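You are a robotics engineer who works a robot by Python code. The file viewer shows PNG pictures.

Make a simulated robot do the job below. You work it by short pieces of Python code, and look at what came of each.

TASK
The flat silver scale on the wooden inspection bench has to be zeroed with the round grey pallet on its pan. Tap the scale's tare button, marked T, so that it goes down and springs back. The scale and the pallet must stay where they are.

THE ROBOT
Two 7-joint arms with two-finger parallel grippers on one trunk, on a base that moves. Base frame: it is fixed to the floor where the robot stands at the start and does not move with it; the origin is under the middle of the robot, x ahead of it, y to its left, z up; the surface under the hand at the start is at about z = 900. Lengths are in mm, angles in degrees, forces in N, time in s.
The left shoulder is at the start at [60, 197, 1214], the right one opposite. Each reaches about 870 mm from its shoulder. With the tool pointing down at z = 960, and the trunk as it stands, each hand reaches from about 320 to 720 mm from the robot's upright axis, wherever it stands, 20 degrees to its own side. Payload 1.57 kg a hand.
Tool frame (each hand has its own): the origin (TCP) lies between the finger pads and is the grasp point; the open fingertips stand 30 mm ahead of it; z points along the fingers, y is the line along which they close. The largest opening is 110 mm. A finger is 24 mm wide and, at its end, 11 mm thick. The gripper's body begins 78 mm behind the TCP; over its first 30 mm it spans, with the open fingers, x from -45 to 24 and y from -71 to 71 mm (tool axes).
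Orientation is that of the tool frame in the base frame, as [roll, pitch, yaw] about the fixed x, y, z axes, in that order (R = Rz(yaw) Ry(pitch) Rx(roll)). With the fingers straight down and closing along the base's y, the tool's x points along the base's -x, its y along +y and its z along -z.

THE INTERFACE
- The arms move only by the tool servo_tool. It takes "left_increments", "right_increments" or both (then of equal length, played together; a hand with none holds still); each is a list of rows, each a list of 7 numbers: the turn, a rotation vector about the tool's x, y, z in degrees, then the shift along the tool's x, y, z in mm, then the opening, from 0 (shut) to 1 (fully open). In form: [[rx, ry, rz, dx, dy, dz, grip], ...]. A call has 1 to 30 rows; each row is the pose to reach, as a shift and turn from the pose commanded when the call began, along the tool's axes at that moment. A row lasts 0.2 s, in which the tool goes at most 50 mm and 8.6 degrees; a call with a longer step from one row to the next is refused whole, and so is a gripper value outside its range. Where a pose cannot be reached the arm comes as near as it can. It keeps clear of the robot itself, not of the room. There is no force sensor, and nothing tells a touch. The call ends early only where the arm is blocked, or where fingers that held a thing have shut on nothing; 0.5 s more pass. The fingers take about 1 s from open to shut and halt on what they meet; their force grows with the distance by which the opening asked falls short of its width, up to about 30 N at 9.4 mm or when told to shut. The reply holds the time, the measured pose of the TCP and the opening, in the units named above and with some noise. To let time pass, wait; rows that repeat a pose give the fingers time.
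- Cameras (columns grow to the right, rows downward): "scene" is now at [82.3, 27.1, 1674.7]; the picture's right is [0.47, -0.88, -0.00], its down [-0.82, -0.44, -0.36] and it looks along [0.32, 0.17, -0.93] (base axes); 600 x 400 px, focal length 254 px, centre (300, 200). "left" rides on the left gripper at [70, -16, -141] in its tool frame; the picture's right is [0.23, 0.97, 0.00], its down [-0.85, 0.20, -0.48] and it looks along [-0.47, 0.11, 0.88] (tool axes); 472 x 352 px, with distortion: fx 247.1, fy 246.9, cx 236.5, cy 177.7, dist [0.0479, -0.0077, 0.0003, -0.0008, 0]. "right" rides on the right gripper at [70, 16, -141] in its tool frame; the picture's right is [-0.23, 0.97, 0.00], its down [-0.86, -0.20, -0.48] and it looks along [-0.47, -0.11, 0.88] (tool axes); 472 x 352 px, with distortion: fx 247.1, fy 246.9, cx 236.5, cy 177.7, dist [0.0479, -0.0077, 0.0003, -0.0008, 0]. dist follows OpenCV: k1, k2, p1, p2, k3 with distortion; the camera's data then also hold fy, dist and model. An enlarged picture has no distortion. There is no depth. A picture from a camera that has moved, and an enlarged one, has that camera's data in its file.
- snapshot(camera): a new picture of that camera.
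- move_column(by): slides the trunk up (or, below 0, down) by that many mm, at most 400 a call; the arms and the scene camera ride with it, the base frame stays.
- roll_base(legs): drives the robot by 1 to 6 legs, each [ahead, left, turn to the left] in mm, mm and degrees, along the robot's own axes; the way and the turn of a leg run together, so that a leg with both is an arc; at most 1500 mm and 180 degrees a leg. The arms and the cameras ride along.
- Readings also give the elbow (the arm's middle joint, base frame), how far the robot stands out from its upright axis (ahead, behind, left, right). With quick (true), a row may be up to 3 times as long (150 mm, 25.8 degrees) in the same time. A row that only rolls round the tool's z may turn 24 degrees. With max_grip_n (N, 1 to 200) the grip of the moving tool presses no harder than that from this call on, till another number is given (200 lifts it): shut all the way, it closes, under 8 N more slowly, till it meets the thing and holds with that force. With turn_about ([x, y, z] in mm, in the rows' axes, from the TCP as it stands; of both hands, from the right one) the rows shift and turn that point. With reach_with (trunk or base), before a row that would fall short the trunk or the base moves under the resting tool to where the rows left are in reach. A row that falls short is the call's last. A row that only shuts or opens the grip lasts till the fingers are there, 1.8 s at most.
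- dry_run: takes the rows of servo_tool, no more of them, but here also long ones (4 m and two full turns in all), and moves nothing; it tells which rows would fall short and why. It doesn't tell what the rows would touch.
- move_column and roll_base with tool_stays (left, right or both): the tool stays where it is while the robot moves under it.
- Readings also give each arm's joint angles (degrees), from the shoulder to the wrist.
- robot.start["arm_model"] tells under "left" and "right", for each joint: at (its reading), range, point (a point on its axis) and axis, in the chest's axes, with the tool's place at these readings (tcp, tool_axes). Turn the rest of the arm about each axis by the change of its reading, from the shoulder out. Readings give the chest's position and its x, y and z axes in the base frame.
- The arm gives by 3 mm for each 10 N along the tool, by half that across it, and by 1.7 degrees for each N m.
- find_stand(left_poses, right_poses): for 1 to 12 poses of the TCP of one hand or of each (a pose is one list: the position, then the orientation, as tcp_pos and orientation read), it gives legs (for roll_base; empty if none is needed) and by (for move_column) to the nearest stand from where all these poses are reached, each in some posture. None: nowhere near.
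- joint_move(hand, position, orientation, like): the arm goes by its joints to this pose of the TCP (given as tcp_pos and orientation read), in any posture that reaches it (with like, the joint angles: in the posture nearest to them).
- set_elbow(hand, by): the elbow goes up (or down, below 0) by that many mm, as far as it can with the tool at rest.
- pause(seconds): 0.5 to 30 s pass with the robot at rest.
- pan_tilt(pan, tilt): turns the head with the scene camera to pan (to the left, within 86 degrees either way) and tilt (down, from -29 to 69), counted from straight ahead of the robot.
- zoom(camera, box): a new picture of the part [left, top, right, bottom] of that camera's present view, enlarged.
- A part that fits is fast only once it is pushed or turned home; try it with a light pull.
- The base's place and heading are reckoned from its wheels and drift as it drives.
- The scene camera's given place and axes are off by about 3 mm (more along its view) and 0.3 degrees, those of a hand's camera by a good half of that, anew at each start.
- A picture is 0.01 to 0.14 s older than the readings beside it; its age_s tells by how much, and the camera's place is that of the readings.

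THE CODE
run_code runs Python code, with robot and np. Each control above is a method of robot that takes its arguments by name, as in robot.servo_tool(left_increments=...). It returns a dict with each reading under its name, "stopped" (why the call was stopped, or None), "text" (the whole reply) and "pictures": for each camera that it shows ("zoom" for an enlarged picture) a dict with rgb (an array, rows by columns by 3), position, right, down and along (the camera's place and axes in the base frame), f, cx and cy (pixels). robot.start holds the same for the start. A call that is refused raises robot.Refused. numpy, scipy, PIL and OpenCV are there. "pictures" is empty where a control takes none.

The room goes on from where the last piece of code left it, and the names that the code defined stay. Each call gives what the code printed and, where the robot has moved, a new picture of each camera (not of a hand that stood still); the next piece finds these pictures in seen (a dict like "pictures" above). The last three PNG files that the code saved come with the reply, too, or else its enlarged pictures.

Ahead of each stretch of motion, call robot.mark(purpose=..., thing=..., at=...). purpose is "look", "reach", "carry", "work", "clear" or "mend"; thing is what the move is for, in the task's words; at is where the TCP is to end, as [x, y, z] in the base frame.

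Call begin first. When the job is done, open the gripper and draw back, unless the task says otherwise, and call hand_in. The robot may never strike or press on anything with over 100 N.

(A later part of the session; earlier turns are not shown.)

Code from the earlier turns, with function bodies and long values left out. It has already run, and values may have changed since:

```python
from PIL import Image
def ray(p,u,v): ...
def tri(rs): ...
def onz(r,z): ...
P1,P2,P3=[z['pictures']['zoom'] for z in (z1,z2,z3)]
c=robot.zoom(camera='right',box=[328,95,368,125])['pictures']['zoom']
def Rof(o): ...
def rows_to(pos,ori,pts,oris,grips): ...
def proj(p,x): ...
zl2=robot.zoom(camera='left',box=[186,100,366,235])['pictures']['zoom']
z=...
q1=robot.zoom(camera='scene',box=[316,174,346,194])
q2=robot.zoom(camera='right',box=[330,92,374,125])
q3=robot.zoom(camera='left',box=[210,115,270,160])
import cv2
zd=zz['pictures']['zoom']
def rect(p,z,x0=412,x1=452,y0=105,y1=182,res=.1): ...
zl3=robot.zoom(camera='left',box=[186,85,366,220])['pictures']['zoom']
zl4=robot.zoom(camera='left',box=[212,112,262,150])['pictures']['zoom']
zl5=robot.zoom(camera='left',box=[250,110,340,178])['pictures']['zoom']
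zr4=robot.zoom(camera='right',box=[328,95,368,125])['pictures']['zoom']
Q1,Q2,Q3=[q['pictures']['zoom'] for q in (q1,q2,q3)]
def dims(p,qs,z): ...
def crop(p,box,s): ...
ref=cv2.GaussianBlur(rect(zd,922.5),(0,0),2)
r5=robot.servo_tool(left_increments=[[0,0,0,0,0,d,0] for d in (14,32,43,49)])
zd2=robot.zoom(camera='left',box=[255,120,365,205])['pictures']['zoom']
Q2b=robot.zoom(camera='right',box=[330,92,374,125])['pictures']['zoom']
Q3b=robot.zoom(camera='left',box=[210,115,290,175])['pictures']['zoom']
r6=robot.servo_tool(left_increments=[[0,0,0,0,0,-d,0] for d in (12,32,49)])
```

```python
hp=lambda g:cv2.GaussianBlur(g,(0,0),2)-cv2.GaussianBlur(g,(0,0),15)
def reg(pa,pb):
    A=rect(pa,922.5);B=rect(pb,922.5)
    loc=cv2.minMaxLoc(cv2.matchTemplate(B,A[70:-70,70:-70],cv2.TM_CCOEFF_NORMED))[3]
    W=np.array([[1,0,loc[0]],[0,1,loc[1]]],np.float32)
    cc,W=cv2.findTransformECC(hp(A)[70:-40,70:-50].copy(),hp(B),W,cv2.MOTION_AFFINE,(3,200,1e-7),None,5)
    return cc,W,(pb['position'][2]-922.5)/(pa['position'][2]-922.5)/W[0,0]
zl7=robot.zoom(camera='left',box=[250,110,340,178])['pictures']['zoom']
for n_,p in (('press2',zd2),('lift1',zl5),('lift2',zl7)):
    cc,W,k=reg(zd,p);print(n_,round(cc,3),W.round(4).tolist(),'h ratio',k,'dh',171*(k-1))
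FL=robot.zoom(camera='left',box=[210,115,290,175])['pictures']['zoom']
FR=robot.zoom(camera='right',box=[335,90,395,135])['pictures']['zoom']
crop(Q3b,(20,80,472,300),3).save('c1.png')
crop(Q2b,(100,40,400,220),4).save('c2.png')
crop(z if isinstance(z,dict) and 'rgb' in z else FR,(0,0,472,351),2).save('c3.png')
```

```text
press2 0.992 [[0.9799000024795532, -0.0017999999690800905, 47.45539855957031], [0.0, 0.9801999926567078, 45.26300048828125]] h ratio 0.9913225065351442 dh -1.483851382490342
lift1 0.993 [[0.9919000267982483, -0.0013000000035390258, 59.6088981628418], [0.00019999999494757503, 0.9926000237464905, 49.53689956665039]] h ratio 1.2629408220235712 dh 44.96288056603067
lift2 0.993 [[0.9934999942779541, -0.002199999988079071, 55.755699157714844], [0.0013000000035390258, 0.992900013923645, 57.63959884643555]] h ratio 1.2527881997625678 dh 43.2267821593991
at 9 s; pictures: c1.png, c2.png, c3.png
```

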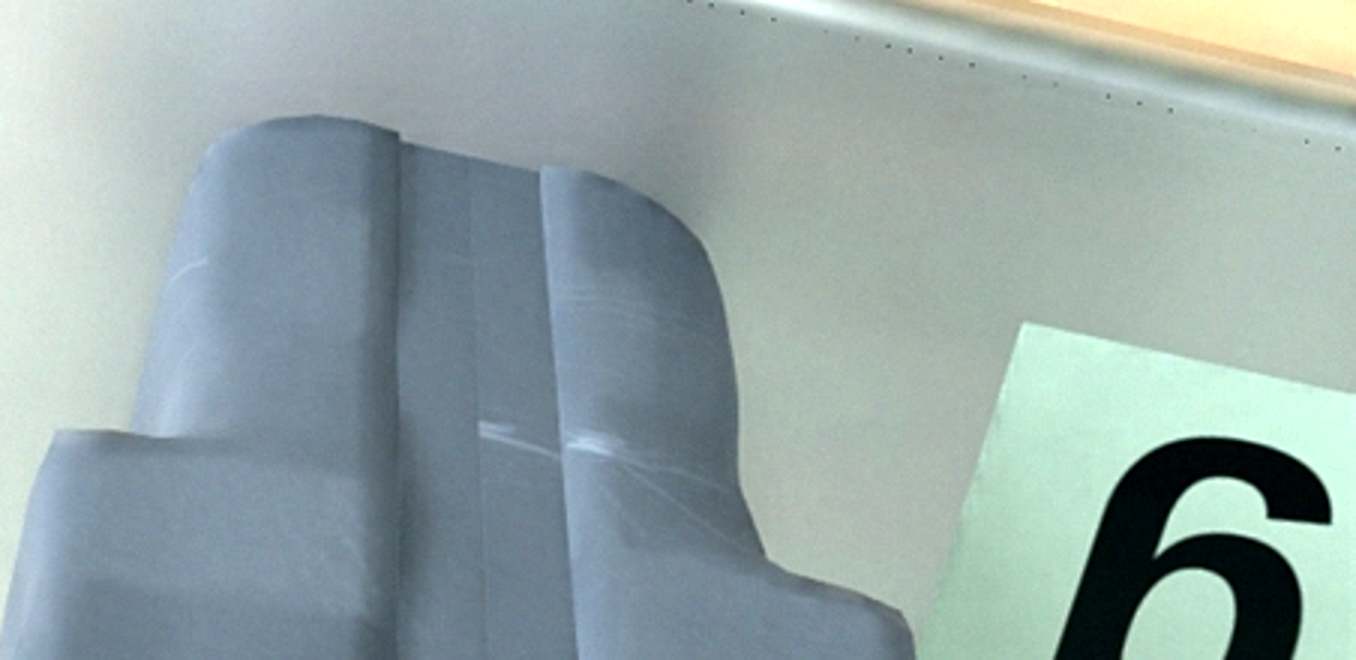

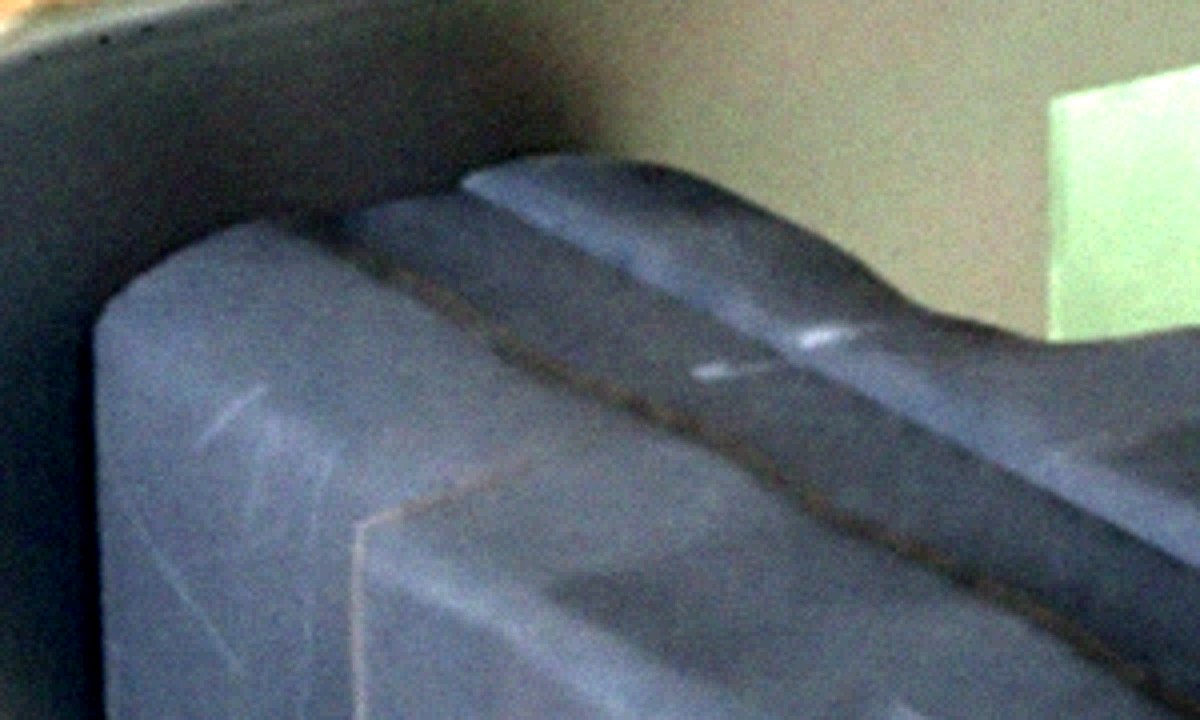

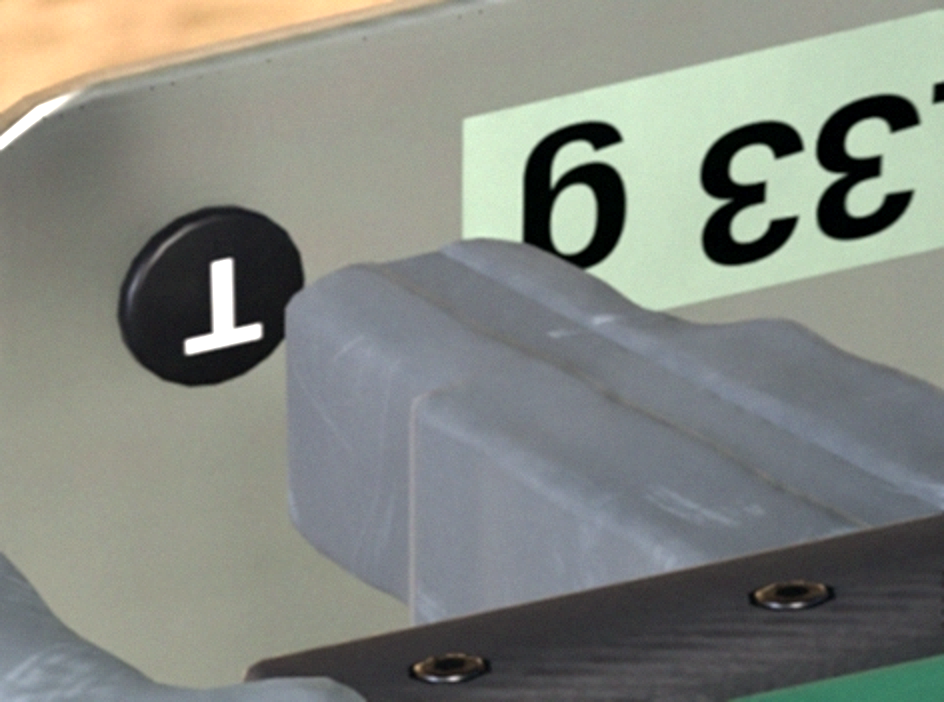

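```python
print('pad b',tri([ray(Q3b,200.3,135.3),ray(Q2b,215.25,85.25)]))
print('disp',tri([ray(Q3b,361,187.3),ray(Q2b,362.5,65)]))
print('scratch',tri([ray(Q3b,20+481/3,80+429/3),ray(Q2b,100+695/4,40+375/4)]))
print('step',tri([ray(Q3b,20+56/3,80+431/3),ray(Q2b,100+360/4,40+524/4)]))
crop(FL,(0,0,472,351),2).save('c1.png')
zz=robot.zoom(camera='right',box=[105,145,185,205])['pictures']['zoom']
crop(zz,(0,0,472,351),2).save('c2.png')
zz=robot.zoom(camera='scene',box=[326,179,338,191])['pictures']['zoom']
crop(zz,(0,0,600,400),1).save('c3.png')
```

```text
pad b (array([417.67142981,  90.30539707, 927.23413153]), [1.31, 1.31])
disp (array([419.38524313, 110.54822986, 927.81413256]), [1.31, 1.31])
scratch (array([418.5003569 ,  87.87365123, 952.94851907]), [1.31, 1.31])
step (array([418.45255143,  73.74390522, 960.89530801]), [1.33, 1.33])
at 9 s; pictures: c1.png, c2.png, c3.png
```

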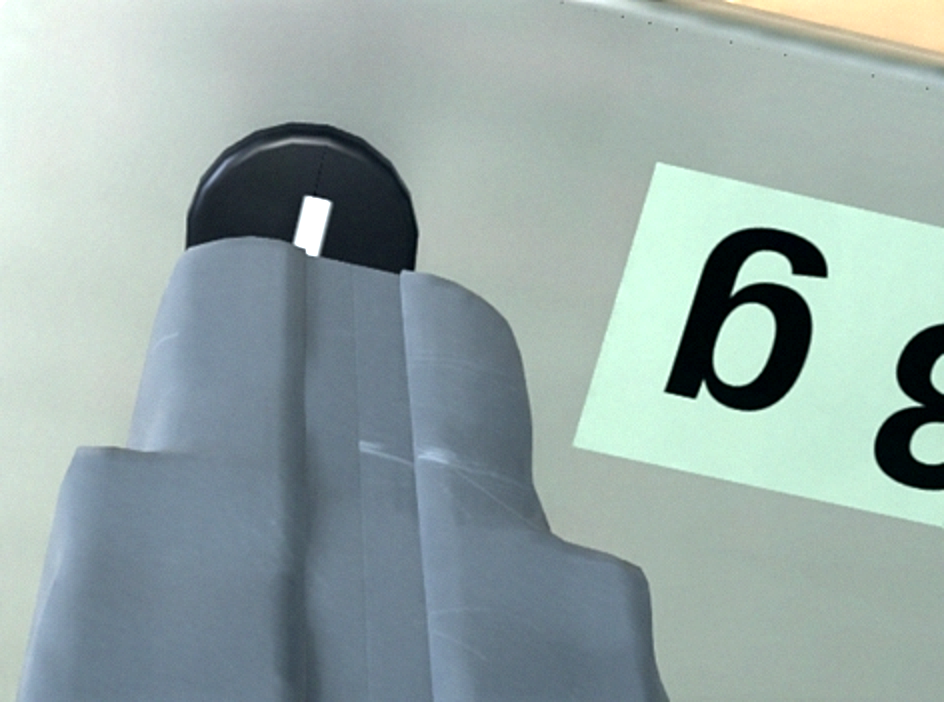

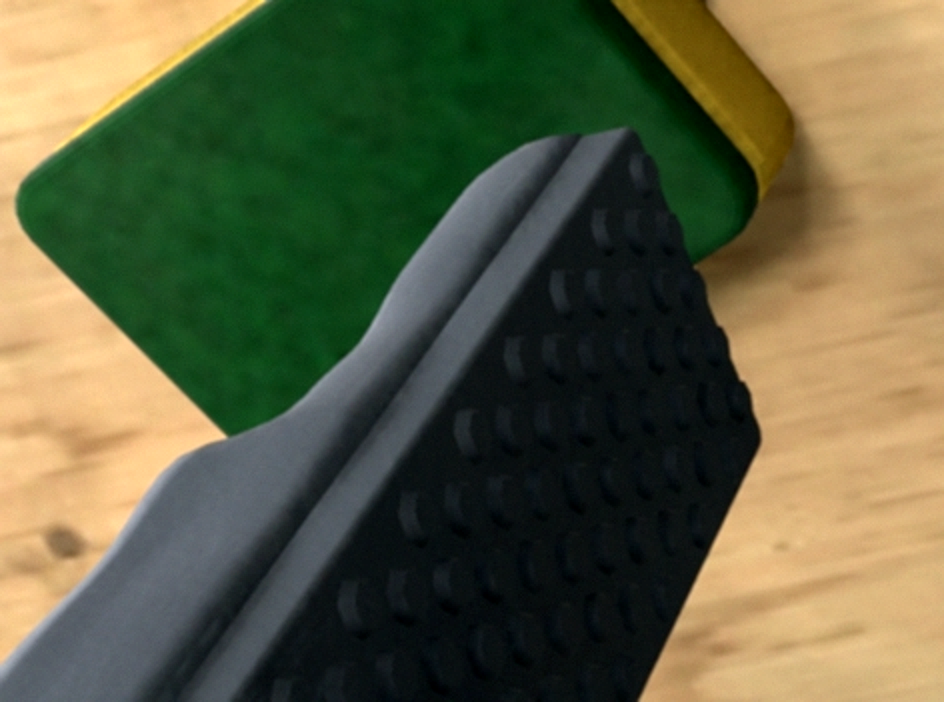

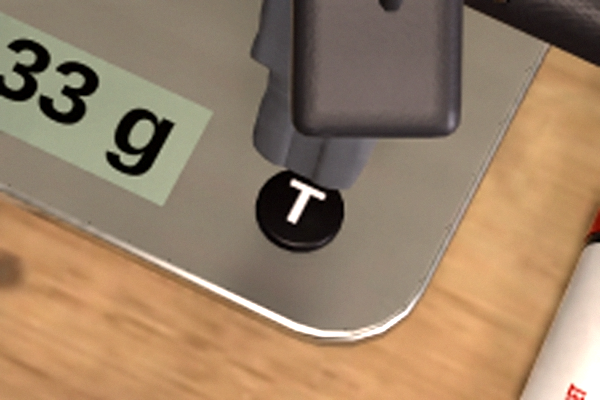

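```python
p0=np.array(r6['left_tcp_pos']);o0=r6['left_orientation']
end=np.array([435.,230.,1110.])
n=7
ss=[(1-np.cos(np.pi*(i+1)/n))/2 for i in range(n)]
rows=rows_to(p0,o0,[p0+(end-p0)*s for s in ss],[Rof(o0)]*n,[min(1,(i+1)/5) for i in range(n)])
robot.mark(purpose='clear',thing="the scale",at=end.tolist())
r7=robot.servo_tool(left_increments=rows)
print(r7['text'])
E1=robot.zoom(camera='scene',box=[280,120,380,205])['pictures']['zoom']
E2=robot.zoom(camera='right',box=[328,95,368,125])['pictures']['zoom']
Image.fromarray(np.hstack([P1['rgb'],E1['rgb']])).save('cmp1.png')
Image.fromarray(np.hstack([c['rgb'],E2['rgb']])).save('cmp2.png')
```

```text
t: 11.2
left_tcp_pos: [434.3, 231.7, 1111.8]
left_orientation: [-179.8, 0.1, 180.0]
left_finger_gap: 110.0
left_joint angles: [2.7, 12.7, -2.8, 113.2, 0.9, 54.1, -5.9]
left_elbow: [162.0, 203.6, 1507.8]
right_tcp_pos: [373.1, -75.5, 1176.0]
right_orientation: [-179.8, -0.2, -179.9]
right_finger_gap: 109.8
right_joint angles: [-21.6, 0.9, -0.3, 114.9, -0.1, 64.2, 21.3]
right_elbow: [97.2, -179.8, 1522.1]
left joints allow a turn about the tool's z of: [170.0, -190.0]
trunk travel left (down, up): [-709.0, 281.0]
robot x, y, heading: [2.3, 3.4, -0.1]
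stands out: [480.0, 290.0, 302.0, 284.0]
chest position: [3.6, -0.0, 1212.9]
chest axes: [[1.0, 0.0, -0.0016], [0.0, 1.0, -0.0005], [0.0016, 0.0005, 1.0]]
head pan, tilt: [27.8, 68.8]
at 11 s; pictures: scene, left, cmp1.png, cmp2.png
```

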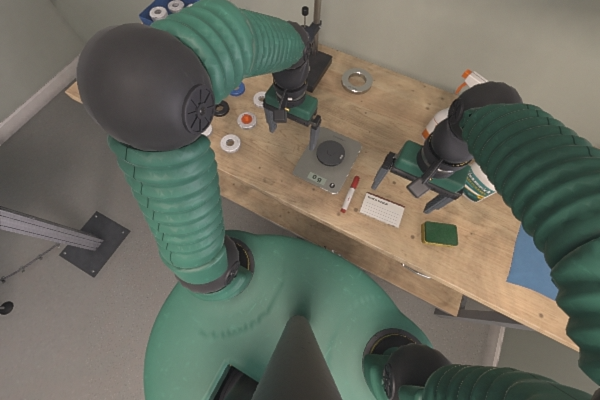

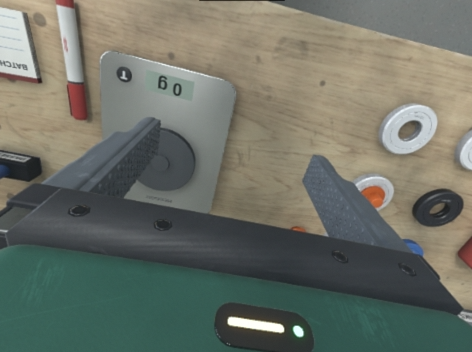

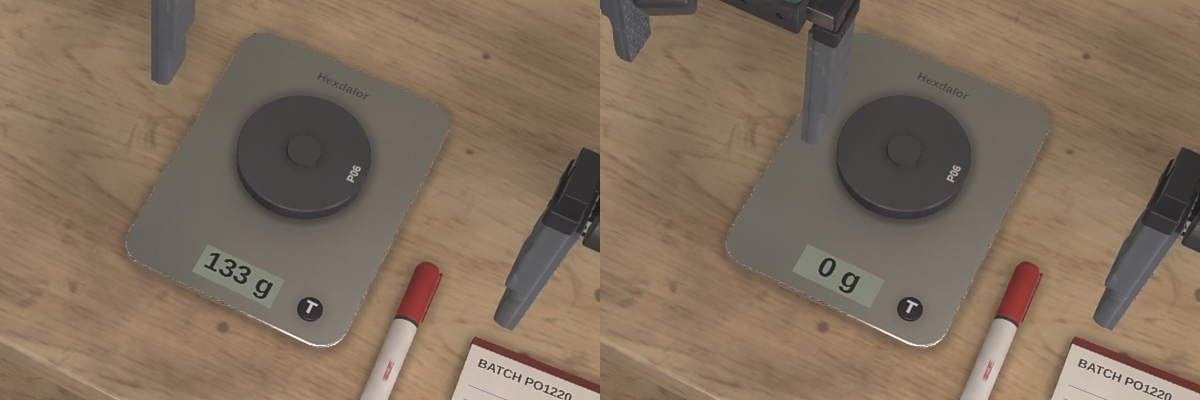

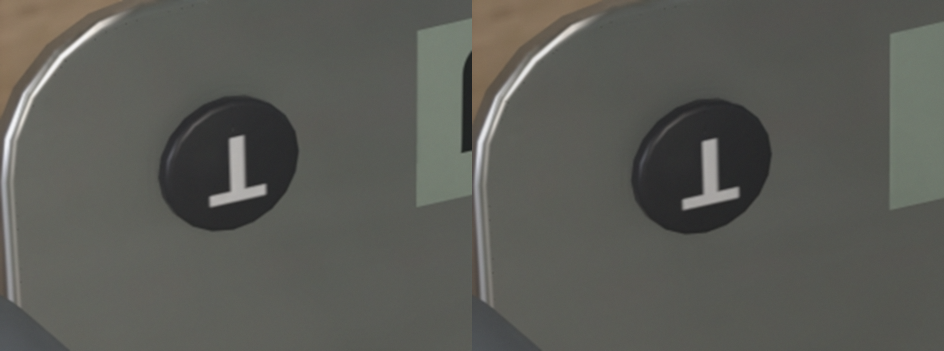

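Request:
hand_in()

```text
Handed in.
```

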